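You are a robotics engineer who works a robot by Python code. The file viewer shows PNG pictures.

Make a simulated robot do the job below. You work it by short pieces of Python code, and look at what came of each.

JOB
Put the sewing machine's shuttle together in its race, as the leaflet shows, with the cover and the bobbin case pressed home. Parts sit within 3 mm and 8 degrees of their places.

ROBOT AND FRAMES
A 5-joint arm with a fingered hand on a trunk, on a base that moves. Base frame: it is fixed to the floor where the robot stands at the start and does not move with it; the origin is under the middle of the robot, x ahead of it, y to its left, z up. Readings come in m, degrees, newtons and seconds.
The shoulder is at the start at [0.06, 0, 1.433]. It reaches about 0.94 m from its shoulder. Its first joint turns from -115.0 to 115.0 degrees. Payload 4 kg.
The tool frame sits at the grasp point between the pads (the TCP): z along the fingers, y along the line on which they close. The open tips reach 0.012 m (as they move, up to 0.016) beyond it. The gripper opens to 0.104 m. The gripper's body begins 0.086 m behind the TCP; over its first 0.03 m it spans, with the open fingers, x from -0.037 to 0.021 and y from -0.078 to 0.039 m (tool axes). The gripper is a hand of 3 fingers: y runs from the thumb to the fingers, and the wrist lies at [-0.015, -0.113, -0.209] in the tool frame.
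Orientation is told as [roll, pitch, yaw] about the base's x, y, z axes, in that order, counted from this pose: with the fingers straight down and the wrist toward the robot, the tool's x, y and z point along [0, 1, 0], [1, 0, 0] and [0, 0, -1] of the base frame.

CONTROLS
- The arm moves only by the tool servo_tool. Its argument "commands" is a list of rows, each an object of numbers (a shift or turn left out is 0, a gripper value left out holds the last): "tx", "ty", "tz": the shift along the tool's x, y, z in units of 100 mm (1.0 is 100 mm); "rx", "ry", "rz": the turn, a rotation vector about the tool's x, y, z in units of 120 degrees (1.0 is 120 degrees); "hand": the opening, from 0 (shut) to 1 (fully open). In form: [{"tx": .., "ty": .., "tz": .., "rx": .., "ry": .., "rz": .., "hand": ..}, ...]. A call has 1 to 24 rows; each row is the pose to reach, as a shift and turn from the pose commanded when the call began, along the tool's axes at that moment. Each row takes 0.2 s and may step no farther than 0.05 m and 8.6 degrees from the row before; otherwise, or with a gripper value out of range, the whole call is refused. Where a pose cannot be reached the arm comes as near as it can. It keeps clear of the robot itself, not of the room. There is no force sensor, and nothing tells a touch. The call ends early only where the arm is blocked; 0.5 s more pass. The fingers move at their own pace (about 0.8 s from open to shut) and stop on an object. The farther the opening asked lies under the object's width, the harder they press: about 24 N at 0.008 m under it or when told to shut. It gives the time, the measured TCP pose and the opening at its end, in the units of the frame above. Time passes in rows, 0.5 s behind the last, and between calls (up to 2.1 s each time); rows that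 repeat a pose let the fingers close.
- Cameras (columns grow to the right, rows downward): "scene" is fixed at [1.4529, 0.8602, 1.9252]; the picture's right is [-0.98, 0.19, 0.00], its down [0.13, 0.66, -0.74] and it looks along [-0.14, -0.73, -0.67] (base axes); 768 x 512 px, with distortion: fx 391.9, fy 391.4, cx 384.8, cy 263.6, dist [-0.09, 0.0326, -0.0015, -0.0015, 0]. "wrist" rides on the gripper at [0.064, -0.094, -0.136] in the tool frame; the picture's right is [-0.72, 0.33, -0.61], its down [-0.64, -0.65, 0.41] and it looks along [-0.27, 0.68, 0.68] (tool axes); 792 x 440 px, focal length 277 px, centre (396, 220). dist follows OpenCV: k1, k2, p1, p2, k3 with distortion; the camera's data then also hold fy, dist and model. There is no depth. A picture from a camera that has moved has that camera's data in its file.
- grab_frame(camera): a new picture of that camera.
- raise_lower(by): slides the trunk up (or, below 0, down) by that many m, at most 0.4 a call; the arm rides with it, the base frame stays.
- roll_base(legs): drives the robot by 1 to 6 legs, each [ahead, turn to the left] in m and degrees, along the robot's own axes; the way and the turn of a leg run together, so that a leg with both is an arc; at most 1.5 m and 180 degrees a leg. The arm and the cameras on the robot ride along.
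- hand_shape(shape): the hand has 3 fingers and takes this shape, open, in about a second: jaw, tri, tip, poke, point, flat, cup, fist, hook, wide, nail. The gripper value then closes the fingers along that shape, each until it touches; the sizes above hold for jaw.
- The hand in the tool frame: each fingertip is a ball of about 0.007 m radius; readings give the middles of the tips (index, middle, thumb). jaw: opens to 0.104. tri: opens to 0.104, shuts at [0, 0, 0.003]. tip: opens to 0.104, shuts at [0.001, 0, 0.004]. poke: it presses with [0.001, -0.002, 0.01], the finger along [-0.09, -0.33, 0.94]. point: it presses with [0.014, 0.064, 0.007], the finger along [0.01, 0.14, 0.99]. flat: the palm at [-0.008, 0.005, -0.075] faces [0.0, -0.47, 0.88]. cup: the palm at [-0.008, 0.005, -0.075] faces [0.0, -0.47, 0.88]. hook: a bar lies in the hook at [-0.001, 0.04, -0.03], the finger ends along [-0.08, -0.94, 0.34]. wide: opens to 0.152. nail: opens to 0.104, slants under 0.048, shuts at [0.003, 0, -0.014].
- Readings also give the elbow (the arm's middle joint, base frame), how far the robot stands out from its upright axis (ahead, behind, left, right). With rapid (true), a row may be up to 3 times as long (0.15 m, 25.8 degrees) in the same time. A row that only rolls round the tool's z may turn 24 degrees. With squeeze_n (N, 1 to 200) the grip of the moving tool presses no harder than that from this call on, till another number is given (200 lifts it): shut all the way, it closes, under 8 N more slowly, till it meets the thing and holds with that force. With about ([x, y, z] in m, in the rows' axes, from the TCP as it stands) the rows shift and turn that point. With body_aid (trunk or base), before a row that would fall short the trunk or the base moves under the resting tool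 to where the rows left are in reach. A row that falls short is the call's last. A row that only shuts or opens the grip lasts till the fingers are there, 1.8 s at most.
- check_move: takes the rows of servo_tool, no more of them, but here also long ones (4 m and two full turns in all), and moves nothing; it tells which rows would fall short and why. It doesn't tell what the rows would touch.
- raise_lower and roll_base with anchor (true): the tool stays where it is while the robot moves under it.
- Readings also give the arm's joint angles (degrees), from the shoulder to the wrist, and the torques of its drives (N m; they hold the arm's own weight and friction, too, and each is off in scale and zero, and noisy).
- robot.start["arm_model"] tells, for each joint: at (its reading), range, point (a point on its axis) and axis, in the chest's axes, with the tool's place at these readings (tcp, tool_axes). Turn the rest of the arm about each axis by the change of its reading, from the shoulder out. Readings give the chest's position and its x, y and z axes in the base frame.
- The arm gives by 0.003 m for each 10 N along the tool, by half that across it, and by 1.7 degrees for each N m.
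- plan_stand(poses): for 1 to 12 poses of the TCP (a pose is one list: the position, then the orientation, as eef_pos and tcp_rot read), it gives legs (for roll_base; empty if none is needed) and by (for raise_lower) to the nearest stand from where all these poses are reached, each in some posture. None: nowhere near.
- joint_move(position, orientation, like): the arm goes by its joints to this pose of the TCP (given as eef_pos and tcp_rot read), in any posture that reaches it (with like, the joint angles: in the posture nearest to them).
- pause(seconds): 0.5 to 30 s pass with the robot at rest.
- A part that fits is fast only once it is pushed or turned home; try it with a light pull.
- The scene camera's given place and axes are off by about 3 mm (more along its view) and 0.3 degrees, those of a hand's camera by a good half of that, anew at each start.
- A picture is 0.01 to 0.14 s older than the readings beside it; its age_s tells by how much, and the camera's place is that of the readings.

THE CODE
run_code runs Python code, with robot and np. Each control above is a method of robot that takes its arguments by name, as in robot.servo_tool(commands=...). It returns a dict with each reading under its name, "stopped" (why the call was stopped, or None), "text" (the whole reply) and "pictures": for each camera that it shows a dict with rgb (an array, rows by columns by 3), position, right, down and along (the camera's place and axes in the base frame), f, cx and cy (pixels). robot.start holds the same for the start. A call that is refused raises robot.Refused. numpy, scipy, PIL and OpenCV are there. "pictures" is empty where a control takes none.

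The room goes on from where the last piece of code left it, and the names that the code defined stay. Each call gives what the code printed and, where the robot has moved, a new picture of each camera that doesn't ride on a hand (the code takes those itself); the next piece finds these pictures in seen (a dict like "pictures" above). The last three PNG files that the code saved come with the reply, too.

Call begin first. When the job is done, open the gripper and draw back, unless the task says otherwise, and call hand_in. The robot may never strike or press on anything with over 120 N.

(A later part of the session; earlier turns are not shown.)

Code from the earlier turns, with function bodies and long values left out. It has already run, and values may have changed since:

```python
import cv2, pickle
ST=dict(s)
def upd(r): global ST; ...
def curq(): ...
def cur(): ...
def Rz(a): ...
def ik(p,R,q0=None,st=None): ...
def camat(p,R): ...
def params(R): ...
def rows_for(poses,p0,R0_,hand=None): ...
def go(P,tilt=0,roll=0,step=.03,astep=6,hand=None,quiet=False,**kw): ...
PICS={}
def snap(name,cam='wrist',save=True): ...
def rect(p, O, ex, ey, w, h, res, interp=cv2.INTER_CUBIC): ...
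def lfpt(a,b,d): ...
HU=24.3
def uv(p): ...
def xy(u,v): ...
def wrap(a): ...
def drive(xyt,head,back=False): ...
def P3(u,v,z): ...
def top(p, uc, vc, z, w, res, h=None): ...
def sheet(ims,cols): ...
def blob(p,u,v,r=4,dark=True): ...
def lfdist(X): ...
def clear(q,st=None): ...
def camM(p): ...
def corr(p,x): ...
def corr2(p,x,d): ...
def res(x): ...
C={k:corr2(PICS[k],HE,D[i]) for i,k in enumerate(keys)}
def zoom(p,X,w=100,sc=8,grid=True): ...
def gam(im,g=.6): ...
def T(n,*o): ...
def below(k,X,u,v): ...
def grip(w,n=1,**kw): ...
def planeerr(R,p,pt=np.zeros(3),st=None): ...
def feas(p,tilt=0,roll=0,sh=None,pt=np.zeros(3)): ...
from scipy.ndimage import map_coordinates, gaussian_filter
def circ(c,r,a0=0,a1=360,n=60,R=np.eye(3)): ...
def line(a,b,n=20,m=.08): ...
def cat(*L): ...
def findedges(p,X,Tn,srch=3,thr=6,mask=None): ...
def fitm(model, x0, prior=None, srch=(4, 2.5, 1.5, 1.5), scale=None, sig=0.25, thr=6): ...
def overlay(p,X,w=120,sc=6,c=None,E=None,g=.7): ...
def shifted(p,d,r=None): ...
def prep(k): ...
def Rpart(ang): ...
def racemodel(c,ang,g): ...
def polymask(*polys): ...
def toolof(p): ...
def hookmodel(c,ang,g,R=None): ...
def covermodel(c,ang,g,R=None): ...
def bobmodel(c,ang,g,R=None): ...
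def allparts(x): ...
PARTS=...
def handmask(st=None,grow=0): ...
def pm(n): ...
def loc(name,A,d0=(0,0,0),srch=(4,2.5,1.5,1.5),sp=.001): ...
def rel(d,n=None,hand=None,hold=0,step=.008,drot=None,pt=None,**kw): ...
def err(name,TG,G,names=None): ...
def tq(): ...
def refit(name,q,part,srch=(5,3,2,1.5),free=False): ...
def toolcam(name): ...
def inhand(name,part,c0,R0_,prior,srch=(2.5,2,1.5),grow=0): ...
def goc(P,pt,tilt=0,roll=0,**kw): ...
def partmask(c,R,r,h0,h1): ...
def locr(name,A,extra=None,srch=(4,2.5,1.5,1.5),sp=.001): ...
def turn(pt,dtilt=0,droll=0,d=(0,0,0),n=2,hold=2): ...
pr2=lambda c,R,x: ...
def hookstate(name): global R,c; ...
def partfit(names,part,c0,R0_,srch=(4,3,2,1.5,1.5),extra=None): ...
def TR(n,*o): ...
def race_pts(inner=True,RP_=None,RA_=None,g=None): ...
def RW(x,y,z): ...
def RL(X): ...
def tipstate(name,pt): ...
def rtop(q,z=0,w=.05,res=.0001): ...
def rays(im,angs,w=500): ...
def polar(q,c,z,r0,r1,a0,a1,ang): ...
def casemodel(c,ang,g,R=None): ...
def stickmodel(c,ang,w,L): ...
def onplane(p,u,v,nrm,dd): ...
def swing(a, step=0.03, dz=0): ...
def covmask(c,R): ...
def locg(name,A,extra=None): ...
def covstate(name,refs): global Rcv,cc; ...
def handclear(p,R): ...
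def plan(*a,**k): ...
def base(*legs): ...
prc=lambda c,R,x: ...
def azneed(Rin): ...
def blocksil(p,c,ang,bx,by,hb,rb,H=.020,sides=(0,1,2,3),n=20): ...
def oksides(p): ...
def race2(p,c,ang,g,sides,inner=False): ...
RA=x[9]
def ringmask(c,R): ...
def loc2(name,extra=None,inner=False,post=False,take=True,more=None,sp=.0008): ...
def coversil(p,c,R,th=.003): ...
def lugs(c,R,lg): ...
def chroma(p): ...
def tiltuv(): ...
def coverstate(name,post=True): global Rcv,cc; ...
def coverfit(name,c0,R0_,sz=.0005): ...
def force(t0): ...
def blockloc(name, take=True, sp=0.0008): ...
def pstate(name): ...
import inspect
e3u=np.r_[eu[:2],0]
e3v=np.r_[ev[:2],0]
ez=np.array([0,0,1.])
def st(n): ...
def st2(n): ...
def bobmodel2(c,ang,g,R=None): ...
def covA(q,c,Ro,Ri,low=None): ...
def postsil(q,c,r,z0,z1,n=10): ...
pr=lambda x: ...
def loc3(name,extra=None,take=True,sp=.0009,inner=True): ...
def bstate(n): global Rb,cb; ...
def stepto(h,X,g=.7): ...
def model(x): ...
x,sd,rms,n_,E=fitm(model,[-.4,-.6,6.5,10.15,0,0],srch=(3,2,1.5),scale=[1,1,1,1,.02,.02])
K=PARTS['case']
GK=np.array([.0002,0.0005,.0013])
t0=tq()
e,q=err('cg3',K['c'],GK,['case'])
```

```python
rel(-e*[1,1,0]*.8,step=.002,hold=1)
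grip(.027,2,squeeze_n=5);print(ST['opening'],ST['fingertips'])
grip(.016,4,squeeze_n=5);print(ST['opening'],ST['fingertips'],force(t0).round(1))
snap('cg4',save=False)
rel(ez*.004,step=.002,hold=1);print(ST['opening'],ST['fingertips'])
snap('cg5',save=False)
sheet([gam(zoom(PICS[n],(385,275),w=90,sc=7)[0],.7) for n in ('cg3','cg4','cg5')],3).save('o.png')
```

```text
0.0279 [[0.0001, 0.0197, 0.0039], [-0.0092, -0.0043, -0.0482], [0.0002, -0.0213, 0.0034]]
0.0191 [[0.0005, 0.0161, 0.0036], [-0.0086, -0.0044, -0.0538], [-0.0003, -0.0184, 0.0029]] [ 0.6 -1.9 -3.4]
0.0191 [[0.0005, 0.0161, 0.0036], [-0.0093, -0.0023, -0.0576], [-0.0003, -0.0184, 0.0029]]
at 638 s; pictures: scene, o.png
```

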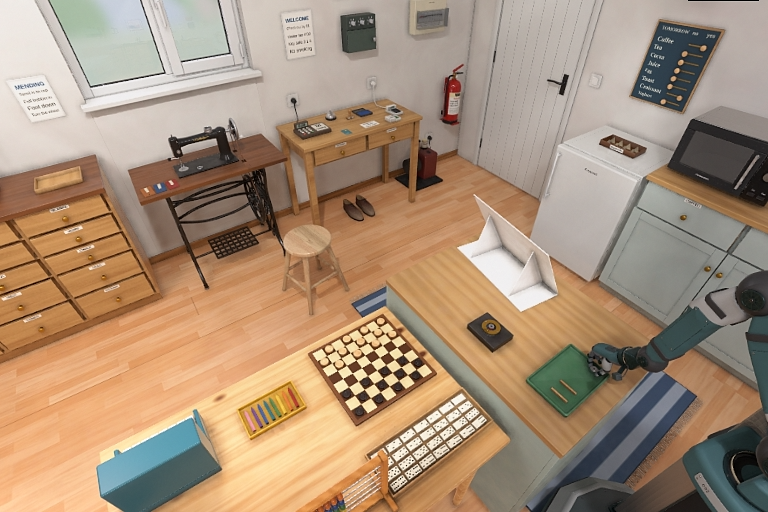

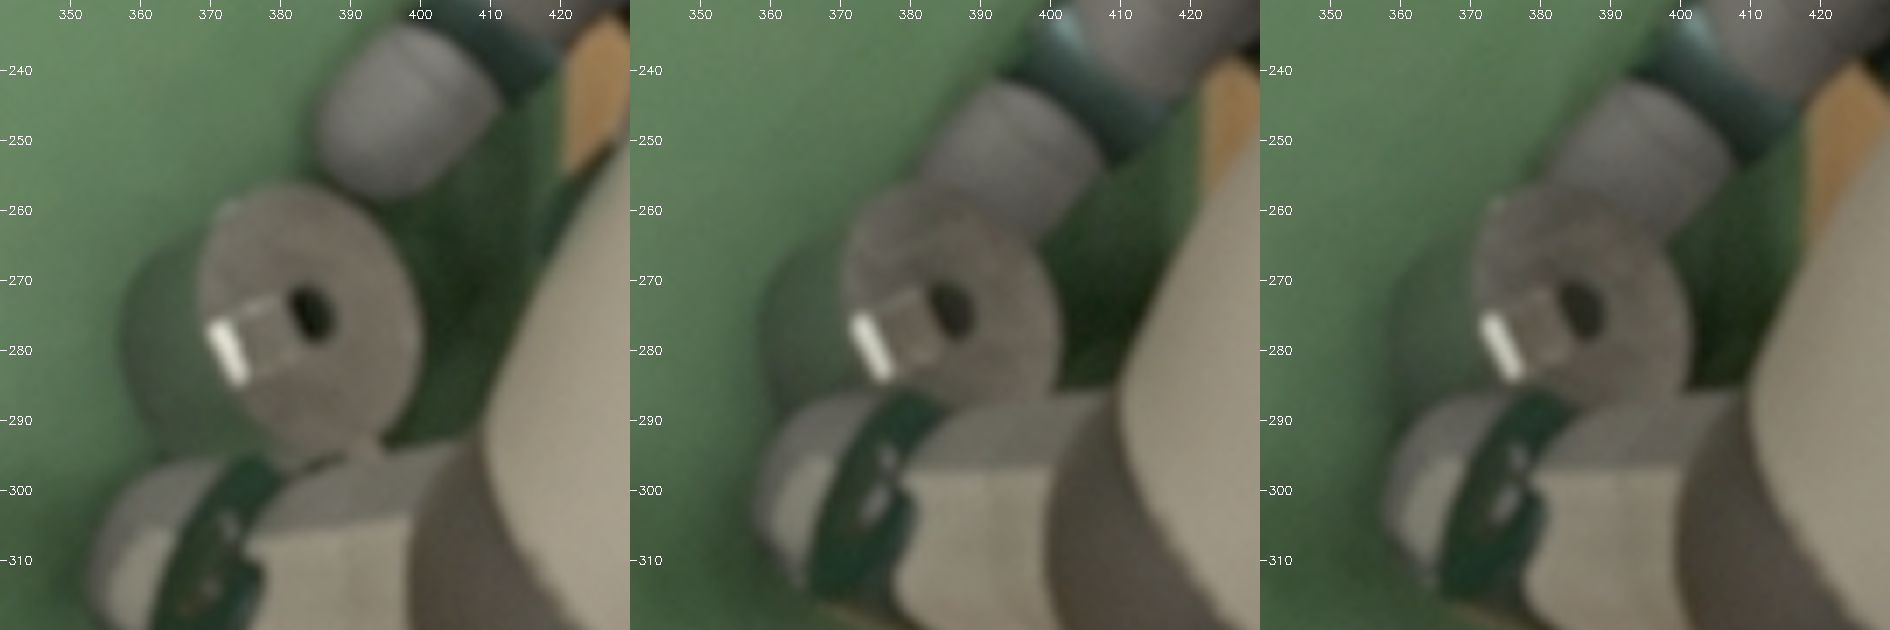

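```python
d=P3(.328,-.145,0)-K['c']*[1,1,0];d[2]=0
a0=params(cur()[1])[0]
rel(d,step=.008,hold=1)
rel(-ez*.0042,step=.0015,hold=1);print(force(t0).round(1));snap('cg6',save=False)
grip(.033,4);rel(ez*.03,step=.008)
K['c']=K['c']+d;K['a']=K['a']+params(cur()[1])[0]-a0
go(P3(.30,-.175,.87),0,0);snap('cv3',save=False);q=prep('cv3');E=refit('cv3',q,'case');print(uv(K['c']),K['a']-HU)
go(P3(.29,-.155,.86),22,0);snap('cv4',save=False);prep('cv4')
sheet([gam(zoom(PICS['cg6'],(385,275),w=90,sc=7)[0],.7),overlay(q,pm('case')[0],w=105,sc=6,E=E),gam(zoom(C['cv4'],K['c'],w=105,sc=6)[0],.7)],3).save('o.png')
```

```text
[ 1.1 -2.7 -5.3]
t 644.3 pos [0.6884, 0.2617, 0.8714] rpy [-0.4, 0.0, -81.0] open 0.0332 q [86.3, 34.8, 125.1, -16.9, -0.4] base [0.541, 0.7444, 4.9] chestz 1.1435 stop None
case moved [-1.81  1.27] -1.33 rms 0.28 79 [0.0001 0.0001 0.3216]
[ 0.3269 -0.1431] 129.97280681359348
t 645.6 pos [0.6696, 0.2776, 0.8599] rpy [-0.1, -21.8, -83.3] open 0.0332 q [88.3, 43.0, 137.6, -59.3, -0.2] base [0.541, 0.7444, 4.9] chestz 1.1435 stop None
at 646 s; pictures: scene, o.png
```

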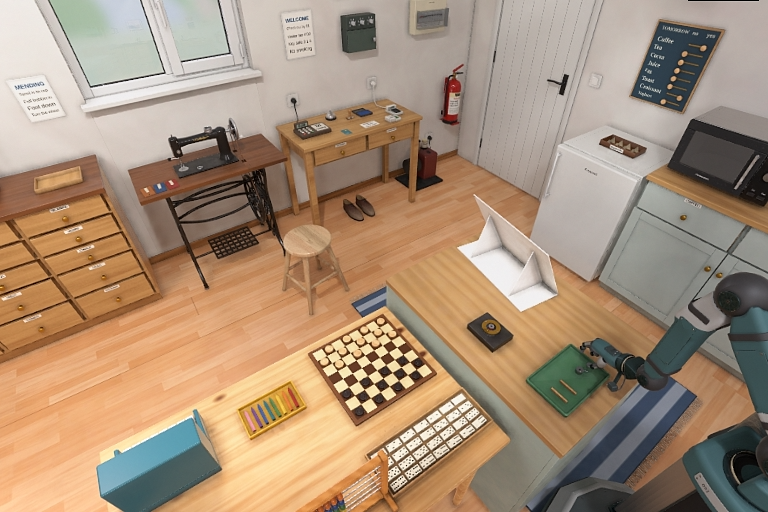

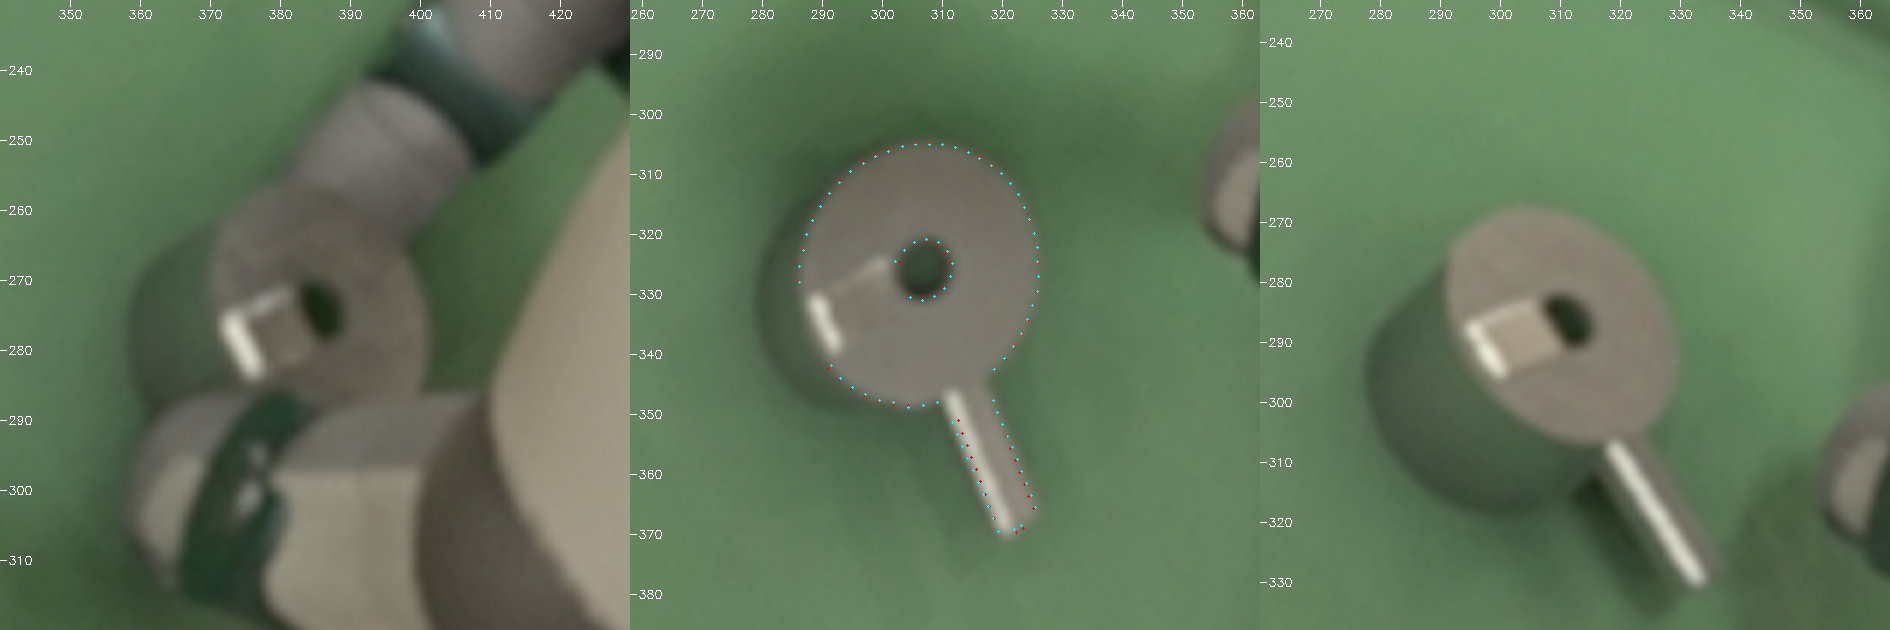

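```python
q=loc('cv4',cat(circ(K['c'],.0121,n=50),circ(K['c'],.0026,n=12)))
Rk=Rpart(K['a']);side=Rk[:,0]*np.sign((q['position']-K['c'])@Rk[:,0])
im=rect(q,K['c']+side*.0019+ez*.005,Rk[:,1],-ez,.034,.022,.00004)
im=gam(im,.7).copy()
for k in range(0,22,1): cv2.line(im,(0,k*25),(12,k*25),(255,255,0));cv2.putText(im,str(5-k),(14,k*25+4),0,.4,(255,255,0))
for k in range(0,34,2): cv2.line(im,(k*25,0),(k*25,12),(255,255,0));cv2.putText(im,str(k),(k*25-6,26),0,.4,(255,255,0))
sheet([im,gam(zoom(q,K['c'],w=80,sc=10)[0],.6)],2).save('o.png')
```

```text
cv4 cam shift mm [-0.61 -0.35  0.51] sd [0.25 0.45 0.46] rms 0.15 57
at 646 s; pictures: o.png
```

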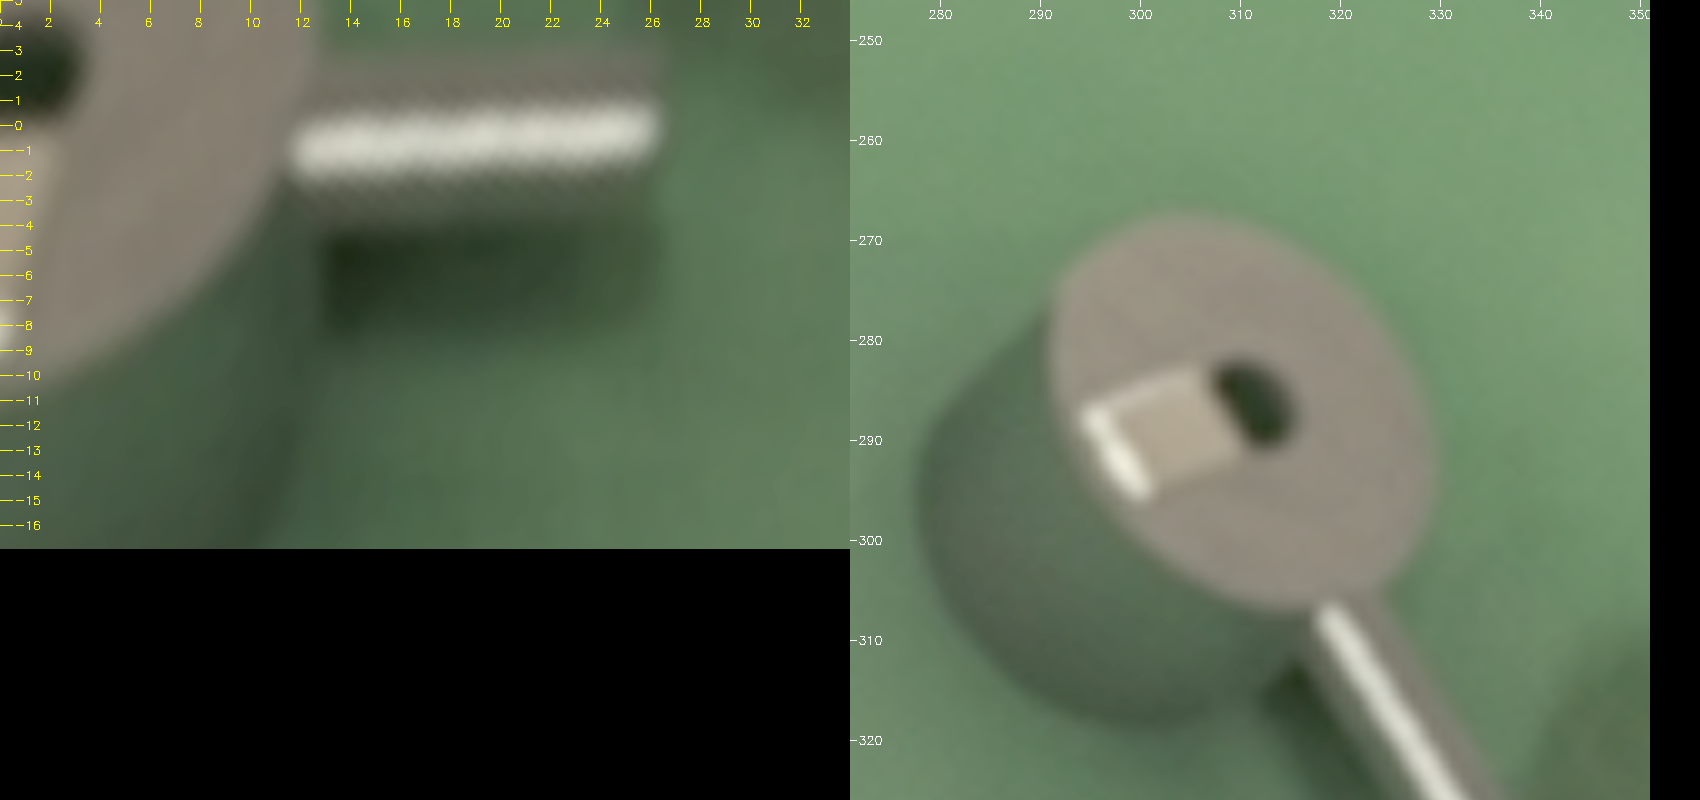

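```python
def casemodel2(c,ang,g,R=None):
    Ro,Ri,w,L=g;R=Rpart(ang) if R is None else R;c=np.array(c);e=lambda a,b:c+R@np.array([a,b,-.001])
    return cat(circ(c,Ro,105,340,36,R),circ(c,Ro,20,75,9,R),circ(c,Ri,40,320,12,R),line(e(w,Ro+.001),e(w,L),10),line(e(-w,Ro+.001),e(-w,L),10),line(e(-w,L),e(w,L),2,.4))
K['m']=casemodel2
def hd(a): return np.array([np.cos(np.radians(a)),np.sin(np.radians(a)),0])
def findcase(name,take=True):
    if take: snap(name,save=False)
    q=prep(name);res=.00025;W=.10;O=K['c']-np.array([W/2,W/2,0])
    im=rect(q,O,[1,0,0],[0,1,0],W,W,res).astype(float);hm=rect(dict(q,rgb=np.repeat(handmask(q['st'],4)[...,None],3,2).astype(np.uint8)*255),O,[1,0,0],[0,1,0],W,W,res)[...,0]>0
    m=((im[...,0]>im[...,1]*.97)&(im[...,2]>im[...,0]*.62)&(im.sum(2)>90)&~hm).astype(np.float32)
    yy,xx=np.mgrid[-60:61,-60:61]*res;r=np.hypot(xx,yy);k=((r<.0121)&(r>.003))*1.-((r>.0125)&(r<.015))*1.-(r<.0024)*3.
    s=cv2.filter2D(m,-1,k.astype(np.float32));j,i=np.unravel_index(s.argmax(),s.shape);c=O+np.array([i*res,j*res,0])
    A=np.arange(0,360,1.);rr=np.linspace(.014,.024,12)/res
    sc=[sum(map_coordinates(m,[j+rr*np.sin(np.radians(a+o)),i+rr*np.cos(np.radians(a+o))],order=1).sum()*w for o,w in ((-4,1),(0,1),(4,1),(-12,-1),(12,-1))) for a in A]
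    a=A[np.argmax(gaussian_filter(np.array(sc),2,mode='wrap'))]
    c0,a0=K['c'].copy(),K['a'];K['c']=c;K['a']=a0+(a-a0+180)%360-180
    E=refit(name,q,'case',srch=(3,2,1.5))
    print('   case uv',uv(K['c']).round(4),'phi',round(K['a']-HU,1),'moved',((uv(K['c'])-uv(c0))*1000).round(1),round(K['a']-a0,1))
    return overlay(q,pm('case')[0],w=110,sc=5,E=E)
def view():
    u,v=uv(K['c']);go(P3(u-.03,v-.03,.875),0,0,quiet=True)
def spin(dphi,L=.021,dicr=.010,rb=.0065,gap=.005):
    IP=np.array(ST['fingertips'][0]);s=-np.sign(dphi);c=K['c']*[1,1,0]+ez*.8366;e=hd(K['a']);n=hd(K['a']+90)*s
    P0=c+e*L+n*(.0019+rb);I=c-e*dicr
    goc(P0+n*gap+ez*.022,IP,0,0,quiet=True);goc(P0+n*gap,IP,0,0,quiet=True,step=.005)
    N=max(2,int(abs(np.radians(dphi))*.032/.002)+1)
    pts=[P0+n*gap*f for f in (.6,.2)]+[I+Rz(dphi*k/N)@(P0-I) for k in range(N+1)];pts+=[pts[-1]]
    back=pts[-1]+Rz(dphi)@n*.004;pts+=[back,back+ez*.004,back+ez*.012,back+ez*.025]
    poses=[]
    for P in pts:
        R,az=feas(P,0,0,pt=IP);poses.append((P-R@IP,R))
    while poses:
        ch,poses=poses[:24],poses[24:];p0,Rc=cur();r=upd(robot.servo_tool(commands=rows_for(ch,p0,Rc,None)))
        if r['stopped']: print('STOP',r['text']);break
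go(P3(.30,-.175,.89),0,0,quiet=True)
upd(robot.hand_shape(shape='poke'));upd(robot.pause(seconds=2));print(ST['fingertips'])
view();ims=[findcase('cs0')]
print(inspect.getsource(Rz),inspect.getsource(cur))
sheet(ims,3).save('o.png')
```

```text
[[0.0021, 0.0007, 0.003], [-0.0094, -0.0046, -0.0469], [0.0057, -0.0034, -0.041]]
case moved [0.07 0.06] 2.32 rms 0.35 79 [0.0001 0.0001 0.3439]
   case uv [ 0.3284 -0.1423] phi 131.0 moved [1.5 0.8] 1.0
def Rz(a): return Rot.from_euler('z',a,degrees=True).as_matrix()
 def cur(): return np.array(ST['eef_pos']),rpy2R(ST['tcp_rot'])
at 651 s; pictures: scene, o.png
```

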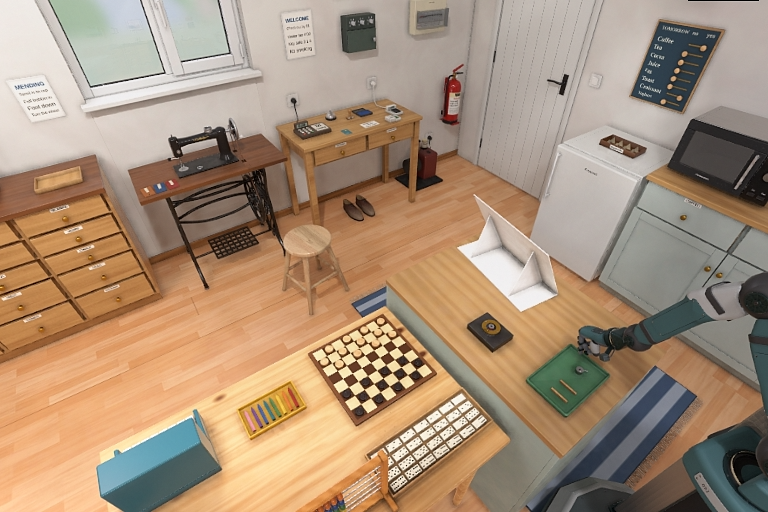

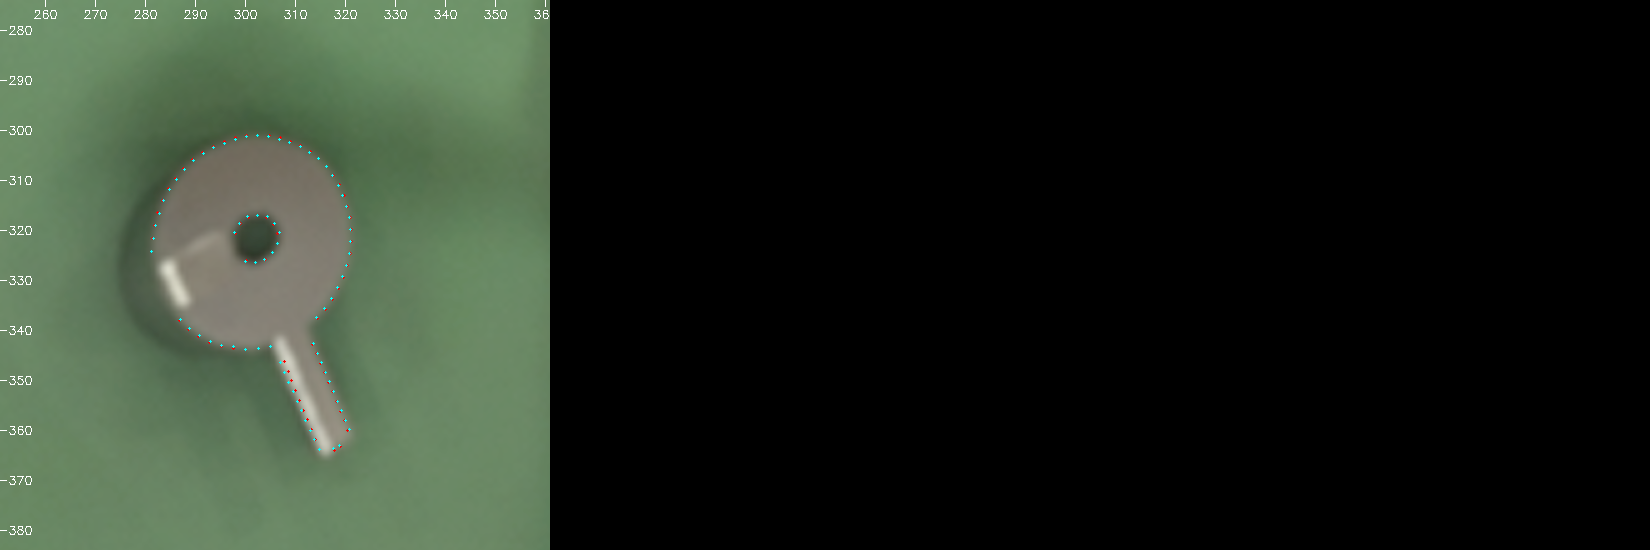

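```python
spin(-35,L=.022);view();ims=[findcase('cs1')]
sheet(ims,1).save('o.png')
```

```text
case moved [-0.27  0.09] 0.49 rms 0.25 79 [0.0001 0.0001 0.272 ]
   case uv [ 0.3318 -0.1397] phi 86.2 moved [3.4 2.7] -44.8
at 658 s; pictures: scene, o.png
```

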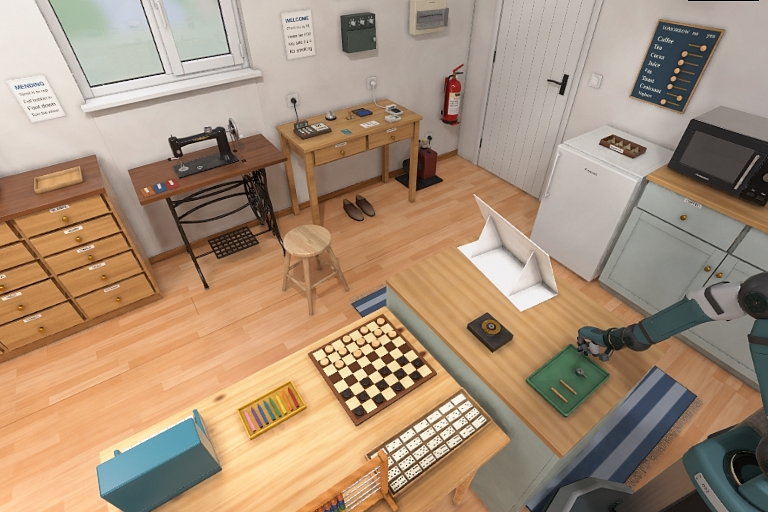

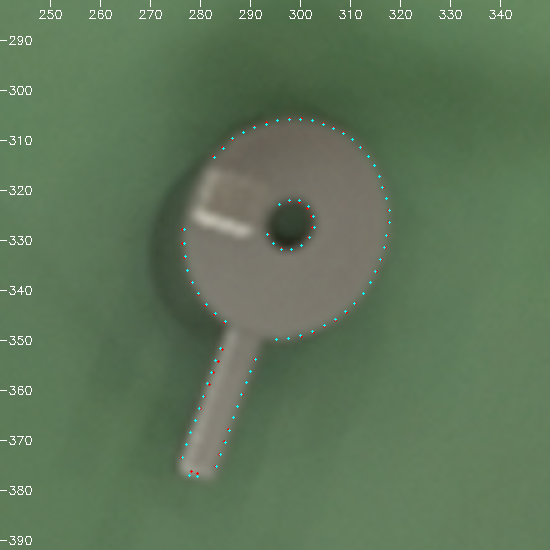

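```python
GK3=np.array([-.0003,.001,.0015])
def need():
    az=feas(K['c'],0,0,pt=GK3)[1];azr=feas(RW(0,-.5,18),0,0,pt=GK3)[1];return az+(RA-azr)
ims=[]
spin(-40,L=.022,dicr=.006);view();ims.append(findcase('cs2'));print('need',need()-HU)
spin(-35,L=.022,dicr=.006);view();ims.append(findcase('cs3'));print('need',need()-HU)
sheet(ims,2).save('o.png')
```

```text
case moved [-0.1  -0.22] 0.47 rms 0.25 79 [0.0001 0.0001 0.2647]
   case uv [ 0.3372 -0.1383] phi 45.2 moved [5.5 1.4] -41.0
need -14.918666438552112
case moved [-0.02 -0.07] -0.45 rms 0.29 79 [0.0001 0.0001 0.344 ]
   case uv [ 0.3403 -0.1411] phi 11.2 moved [ 3.1 -2.8] -33.9
need -14.463878978941569
at 674 s; pictures: scene, o.png
```

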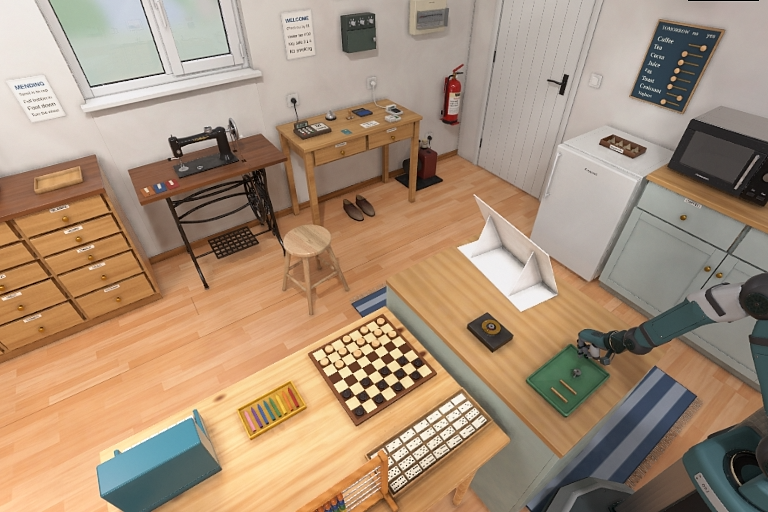

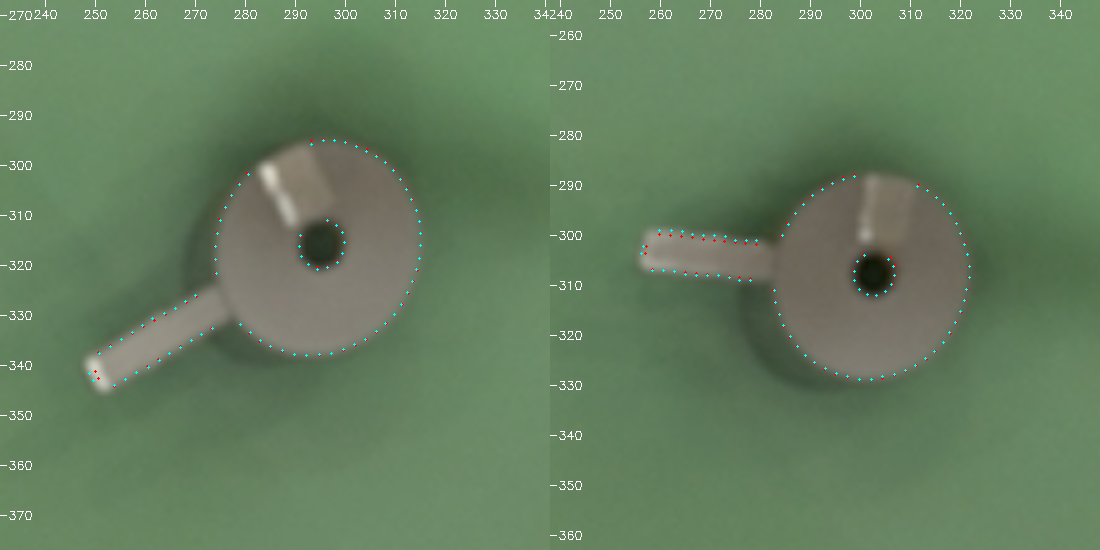

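```python
K['g']=np.array([.0121,.0026,.002,.0259])
ims=[]
spin(-20,L=.022,dicr=.006);view();ims.append(findcase('cs4'));print('need',need()+.7-HU)
sheet(ims,2).save('o.png')
```

```text
case moved [ 0.01 -0.1 ] -1.01 rms 0.29 79 [0.0001 0.0001 0.3017]
   case uv [ 0.3423 -0.1451] phi -6.3 moved [ 2. -4.] -17.6
need -13.397531041297547
at 681 s; pictures: scene, o.png
```

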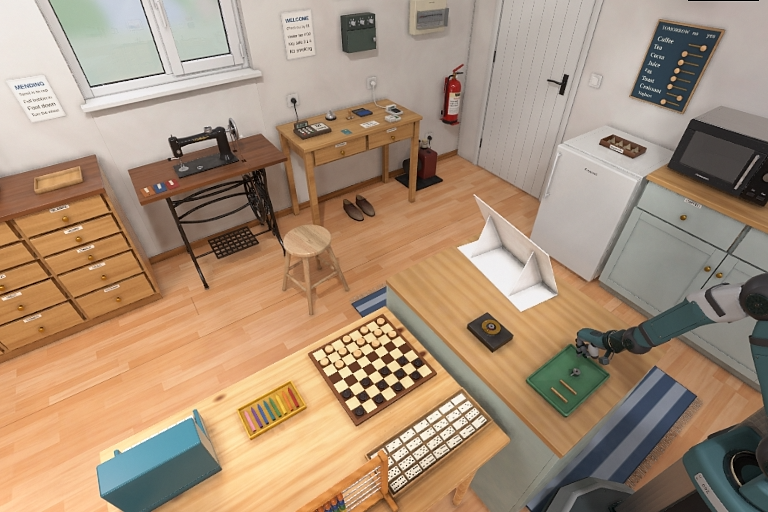

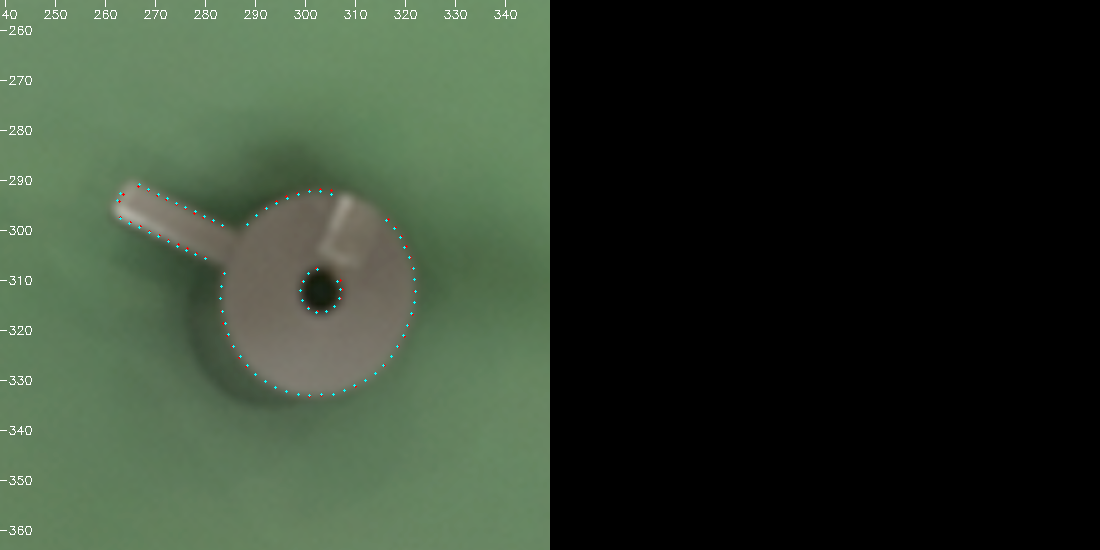

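```python
ims=[];bias=0
for k in range(4):
    d=need()+.7-K['a'];print('to go',round(d,1))
    if abs(d)<1.0 or (d>0 and d<1.6): break
    a0=K['a'];cmd=d+(bias if d<0 else 0)
    if cmd*d<=0: cmd=np.sign(d)*.3
    spin(cmd,L=.022,dicr=.006);view();ims.append(findcase('cs%d'%(5+k)))
    if d<0: bias=np.clip(cmd-(K['a']-a0),-2.5,2.5)*.6
print('to go',round(need()+.7-K['a'],1))
sheet(ims,2).save('o.png')
```

```text
to go -7.1
case moved [-0.23 -0.24] -0.5 rms 0.23 79 [0.0001 0.0001 0.3006]
   case uv [ 0.3421 -0.1464] phi -15.8 moved [-0.3 -1.2] -9.5
to go 2.4
case moved [-0.22 -0.26] 0.12 rms 0.36 79 [0.0001 0.0001 0.3063]
   case uv [ 0.3415 -0.1453] phi -9.2 moved [-0.6  1.1] 6.6
to go -4.3
case moved [-0.22 -0.27] -0.35 rms 0.3 79 [0.0001 0.0001 0.3045]
   case uv [ 0.3428 -0.1473] phi -14.6 moved [ 1.3 -2. ] -5.5
to go 1.4
to go 1.4
at 698 s; pictures: scene, o.png
```

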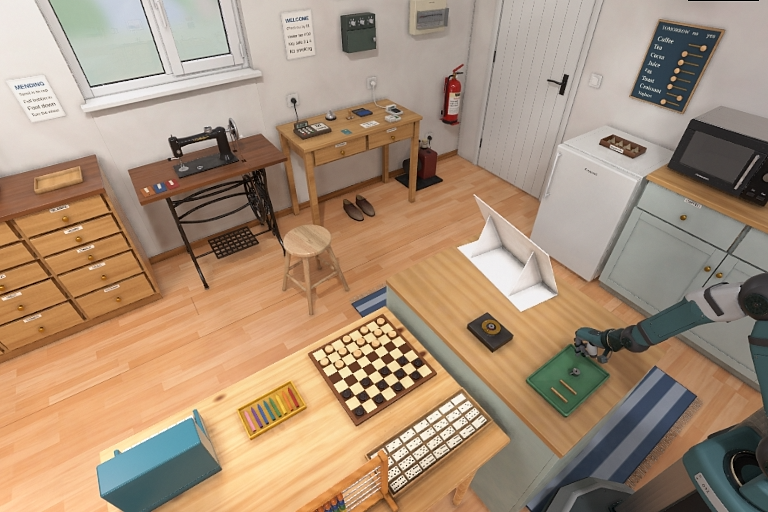

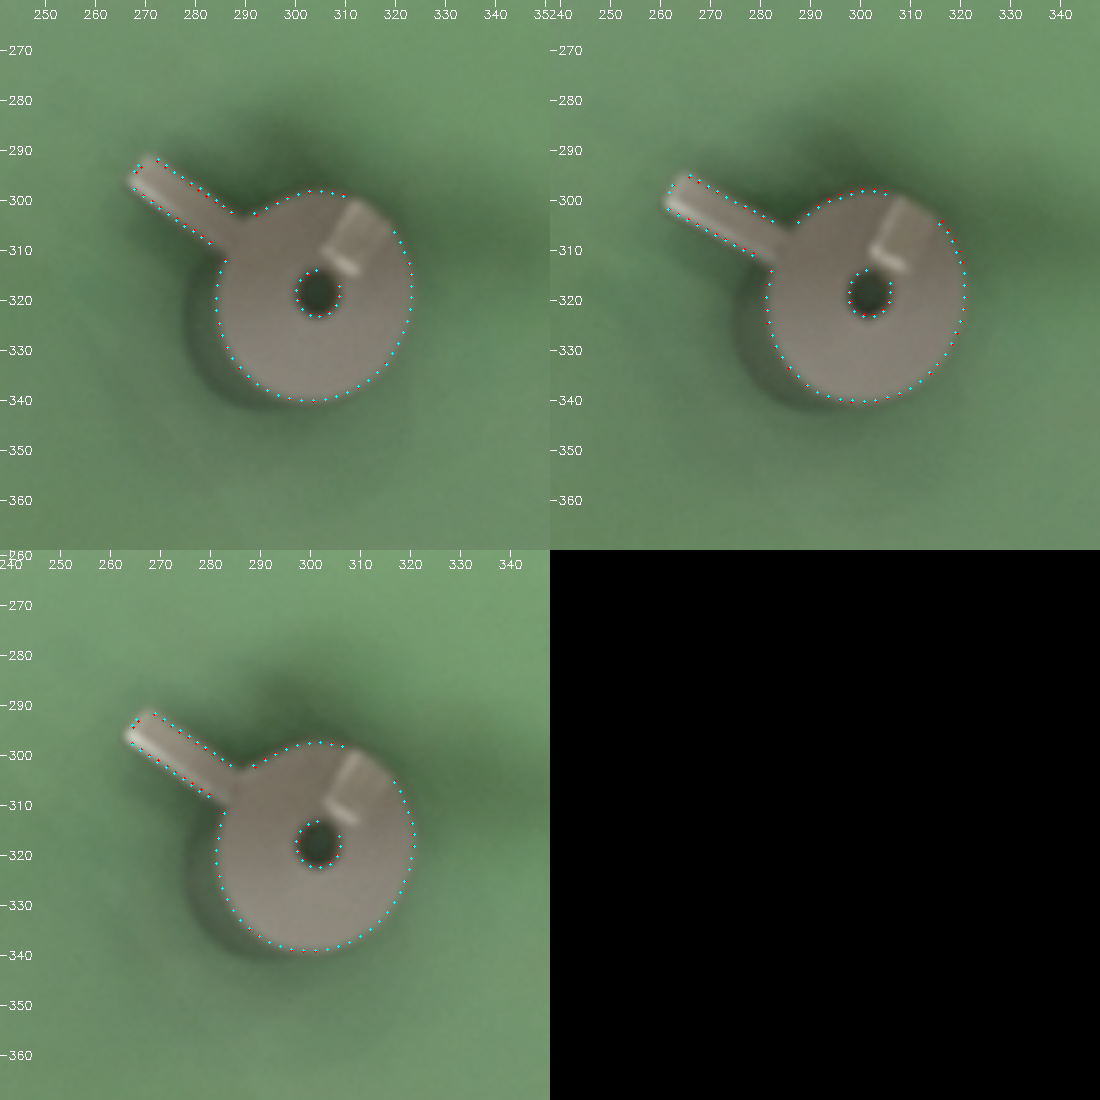

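```python
rel(ez*.015);upd(robot.hand_shape(shape='tri'));grip(.031,6,squeeze_n=200);print(ST['fingertips'],ST['opening'])
GK3=np.array([-.0004,.0016,.0020])
goc(K['c']+ez*.022,GK3,0,0)
snap('ch0',save=False);q=loc('ch0',pm('sticks'));E=refit('ch0',q,'case');print(uv(K['c']),K['a']-HU,need()+.7-K['a'])
e,q=err('ch0',K['c']+ez*.022,GK3,['case','sticks'])
rel(-e-ez*.012,step=.005,hold=1)
e,q=err('ch1',K['c']+ez*.010,GK3,['case','sticks'])
rel(-e-ez*.007,step=.003,hold=1);t0=tq()
e,q=err('ch2',K['c']+ez*.003,GK3,['case','sticks'])
rel(-e-ez*.003,step=.002,hold=1)
e,q=err('ch3',K['c'],GK3,['case','sticks']);print(force(t0).round(1),ST['fingertips'])
sheet([overlay(C[n],cat(pm('case'),pm('sticks'))[0],w=160,sc=4,c=(340,280)) for n in ('ch0','ch2','ch3')],3).save('o.png')
```

```text
[[0.0083, 0.0212, 0.0038], [-0.0095, 0.0227, 0.0031], [0.0003, -0.0231, 0.0025]] 0.0316
t 703.4 pos [0.7145, 0.307, 0.8615] rpy [-0.1, 0.1, -77.1] open 0.0316 q [82.0, 33.7, 132.2, -22.9, 0.0] base [0.541, 0.7444, 4.9] chestz 1.1435 stop None
ch0 cam shift mm [-0.93 -1.71  0.49] sd [0.25 0.25 0.28] rms 0.38 68
case moved [-1.29  0.95] 1.09 rms 0.33 56 [0.0001 0.0001 0.4781]
[ 0.342  -0.1459] -13.555880232005867 0.13895841621416416
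ch0 cam shift mm [-0.95 -1.71  0.51] sd [0.25 0.24 0.2 ] rms 0.38 125
  err mm [ 0.43 -0.75 -0.32] tool axes [0.25 0.83 0.32] reading-vision [ 0.3 -0.7 -0.5] rpy [  0.02  -0.01 -77.15]
ch1 cam shift mm [0.12 0.48 1.02] sd [0.23 0.22 0.19] rms 0.33 121
  err mm [-0.28 -0.85  0.86] tool axes [-0.46  0.77 -0.86] reading-vision [-0.3 -0.2 -0.9] rpy [ -0.1    0.15 -77.16]
ch2 cam shift mm [ 0.08  0.78 -0.4 ] sd [0.22 0.21 0.17] rms 0.33 129
  err mm [-0.45  0.15 -0.11] tool axes [-0.4  -0.24  0.11] reading-vision [ 1.3  0.4 -1.7] rpy [ -0.03   0.07 -77.23]
ch3 cam shift mm [-1.02 -0.43  1.22] sd [0.22 0.21 0.17] rms 0.37 126
  err mm [-0.7  -0.71 -0.22] tool axes [-0.85  0.54  0.22] reading-vision [-0.3  0.2 -0.3] rpy [  0.02   0.05 -77.17]
[ 0.1 -0.1  0.4] [[0.0083, 0.0212, 0.0038], [-0.0095, 0.0227, 0.0031], [0.0003, -0.0231, 0.0025]]
at 706 s; pictures: scene, o.png
```

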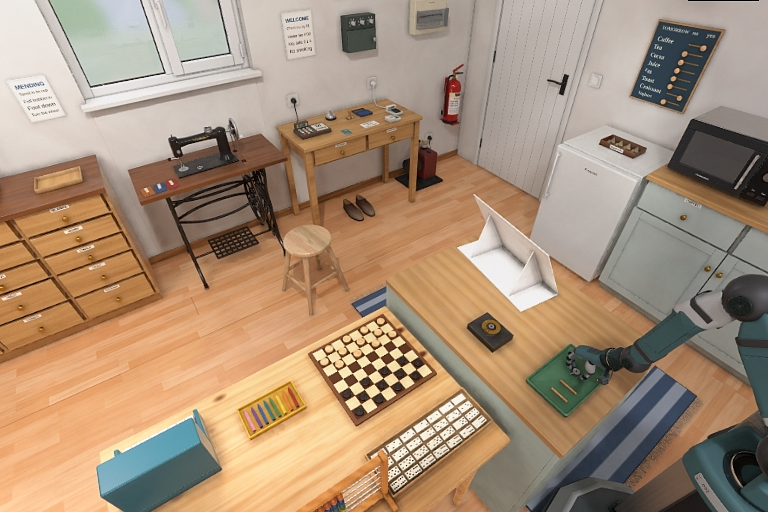

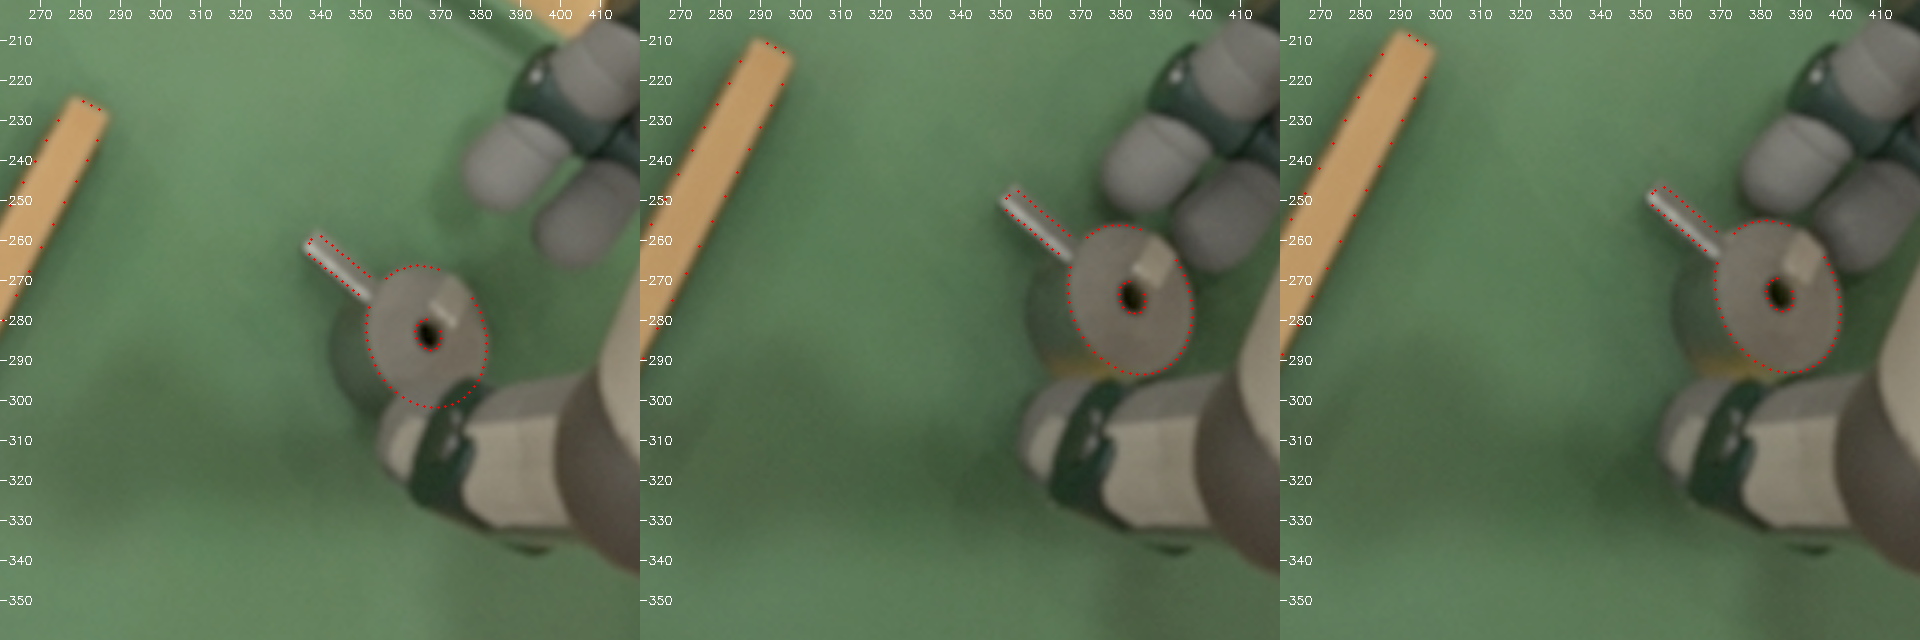

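```python
for k in range(3):
    rel(-e*[.8,.8,.5],step=.002,hold=1)
    e,q=err('ch4',K['c'],GK3,['case','sticks'])
    if abs((toolof(q)[1].T@e)[0])<.00035 and abs(e[2])<.0008: break
grip(.025,2,squeeze_n=6);print(ST['opening'],ST['fingertips'])
grip(.015,4,squeeze_n=6);print(ST['opening'],ST['fingertips'],force(t0).round(1))
snap('ch5',save=False);q=loc('ch5',pm('sticks'));tp,tR=toolof(q);zk=tR.T@(K['c']-tp);print('top in tool',(zk*1000).round(2));Rk0=tR.T@Rpart(K['a'])
rel(ez*.012,step=.004,hold=1);print(ST['opening'],ST['fingertips'])
snap('ch6',save=False)
ims=[];zk2=(zk[2]+GK3[2]+e[2])/2
kprior=lambda c,R,x:np.r_[(c[2]-zk2)/.0003,x[3:5]/.03,x[5]/.1]
for n in ('ch4','ch5','ch6'):
    ck,Rk,im=inhand(n,'case',np.r_[GK3[:2],zk2],Rk0,kprior,grow=-2);ims.append(im)
print('want dir',RA+.7-feas(RW(0,-.5,18),0,0,pt=GK3)[1])
sheet(ims,3).save('o.png')
```

```text
ch4 cam shift mm [-0.47  0.49 -0.16] sd [0.22 0.2  0.17] rms 0.35 124
  err mm [ 0.15 -0.57 -0.3 ] tool axes [0.02 0.59 0.3 ] reading-vision [ 0.3 -0.7 -0.9] rpy [ -0.01   0.02 -77.19]
0.0252 [[0.0084, 0.02, 0.0042], [-0.0085, 0.0201, 0.0038], [-0.0006, -0.0208, 0.0027]]
0.0185 [[0.0077, 0.0163, 0.0048], [-0.008, 0.016, 0.0032], [-0.0003, -0.0157, 0.0034]] [ 0.6 -1.3 -2.2]
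ch5 cam shift mm [-0.32  0.44  0.1 ] sd [0.23 0.22 0.24] rms 0.41 67
top in tool [-0.55  1.28  1.87]
0.0194 [[0.0075, 0.0167, 0.0045], [-0.008, 0.016, 0.0032], [-0.0003, -0.0157, 0.0034]]
ch4 c [-0.44  1.21  1.76] up [ 0.01  -0.001 -1.   ] dir 88.3 sd [0.15 0.22 0.29] [0.8 0.7 0.7] rms 0.13 63
ch5 c [-0.42  2.31  1.77] up [ 0.005  0.003 -1.   ] dir 93.9 sd [0.17 0.26 0.3 ] [1.  1.4 1. ] rms 0.26 36
ch6 c [-0.46  2.97  1.79] up [-0.011  0.006 -1.   ] dir 91.4 sd [0.17 0.27 0.3 ] [1.  1.3 1. ] rms 0.19 35
want dir 88.11335567719604
at 710 s; pictures: scene, o.png
```

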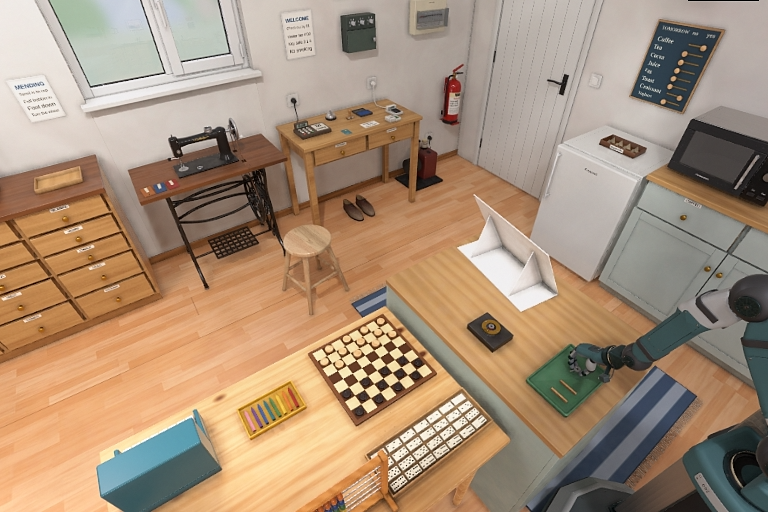

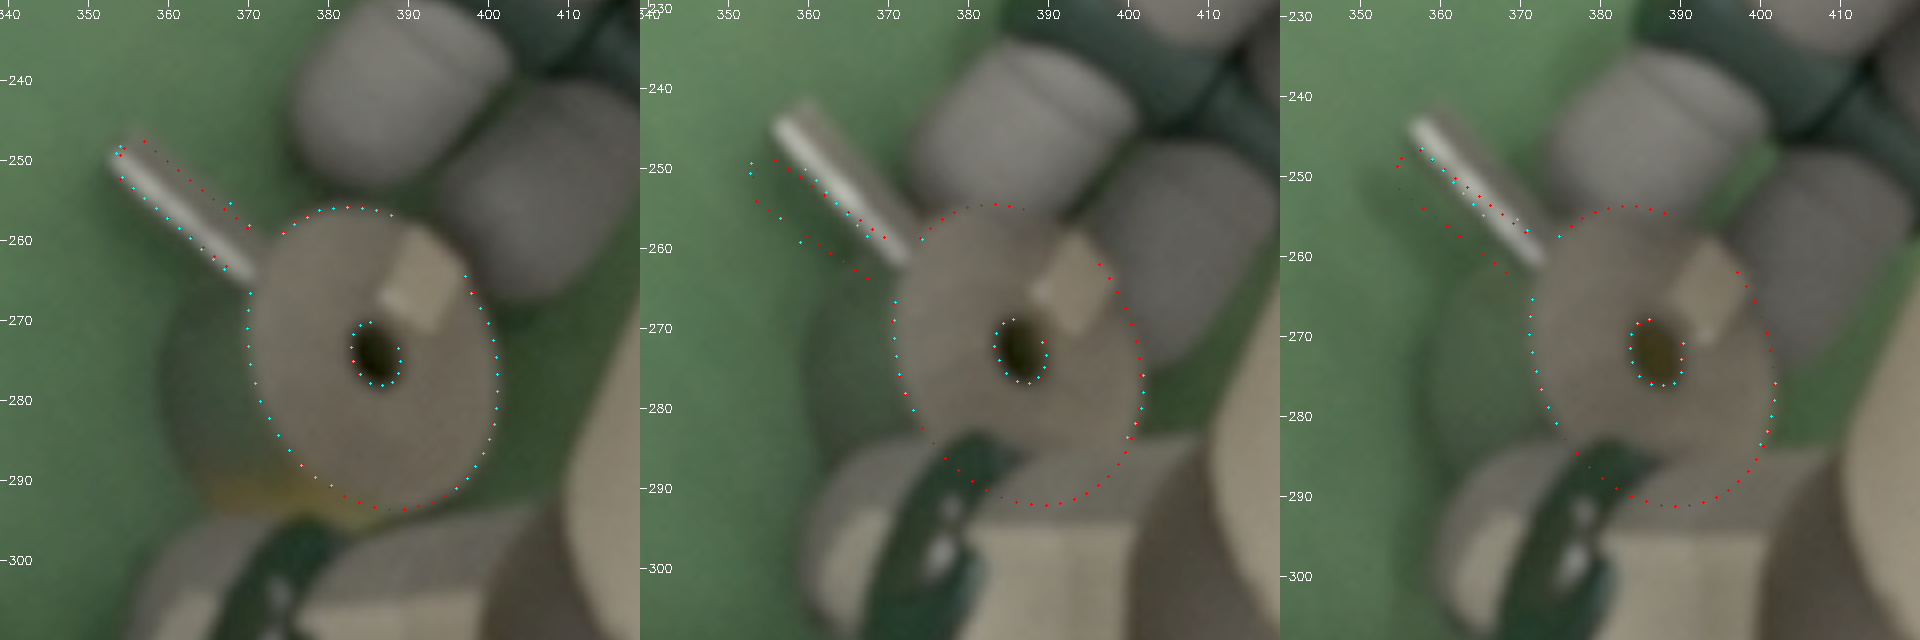

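```python
ims=[]
def Rin(a): return np.array([[np.cos(np.radians(a)),np.sin(np.radians(a)),0],[-np.sin(np.radians(a)),np.cos(np.radians(a)),0],[0,0,1]])@np.diag([-1,1,-1.])
print(Rk0.round(2),Rin(88).round(2))
for n in ('ch5','ch6'):
    ck,Rk,im=inhand(n,'case',np.r_[-.0004,.0027,zk2],Rin(81),kprior,grow=-2);ims.append(im)
p=toolcam('ch6')
ims.append(gam(rect(p,ck+np.array([.032,.02,.001]),[-1,0,0],[0,-1,0],.05,.04,.00008),.7))
sheet(ims,3).save('o.png')
```

```text
[[-0.04  1.   -0.  ]
 [ 1.    0.04 -0.  ]
 [ 0.   -0.   -1.  ]] [[-0.03  1.    0.  ]
 [ 1.    0.03  0.  ]
 [ 0.    0.   -1.  ]]
ch5 c [-0.42  2.34  1.76] up [-0.    -0.003 -1.   ] dir 81.9 sd [0.17 0.25 0.3 ] [1.1 1.3 1. ] rms 0.19 40
ch6 c [-0.41  2.94  1.76] up [-0.008  0.008 -1.   ] dir 81.8 sd [0.17 0.26 0.3 ] [1.  1.3 1. ] rms 0.23 39
at 710 s; pictures: o.png
```

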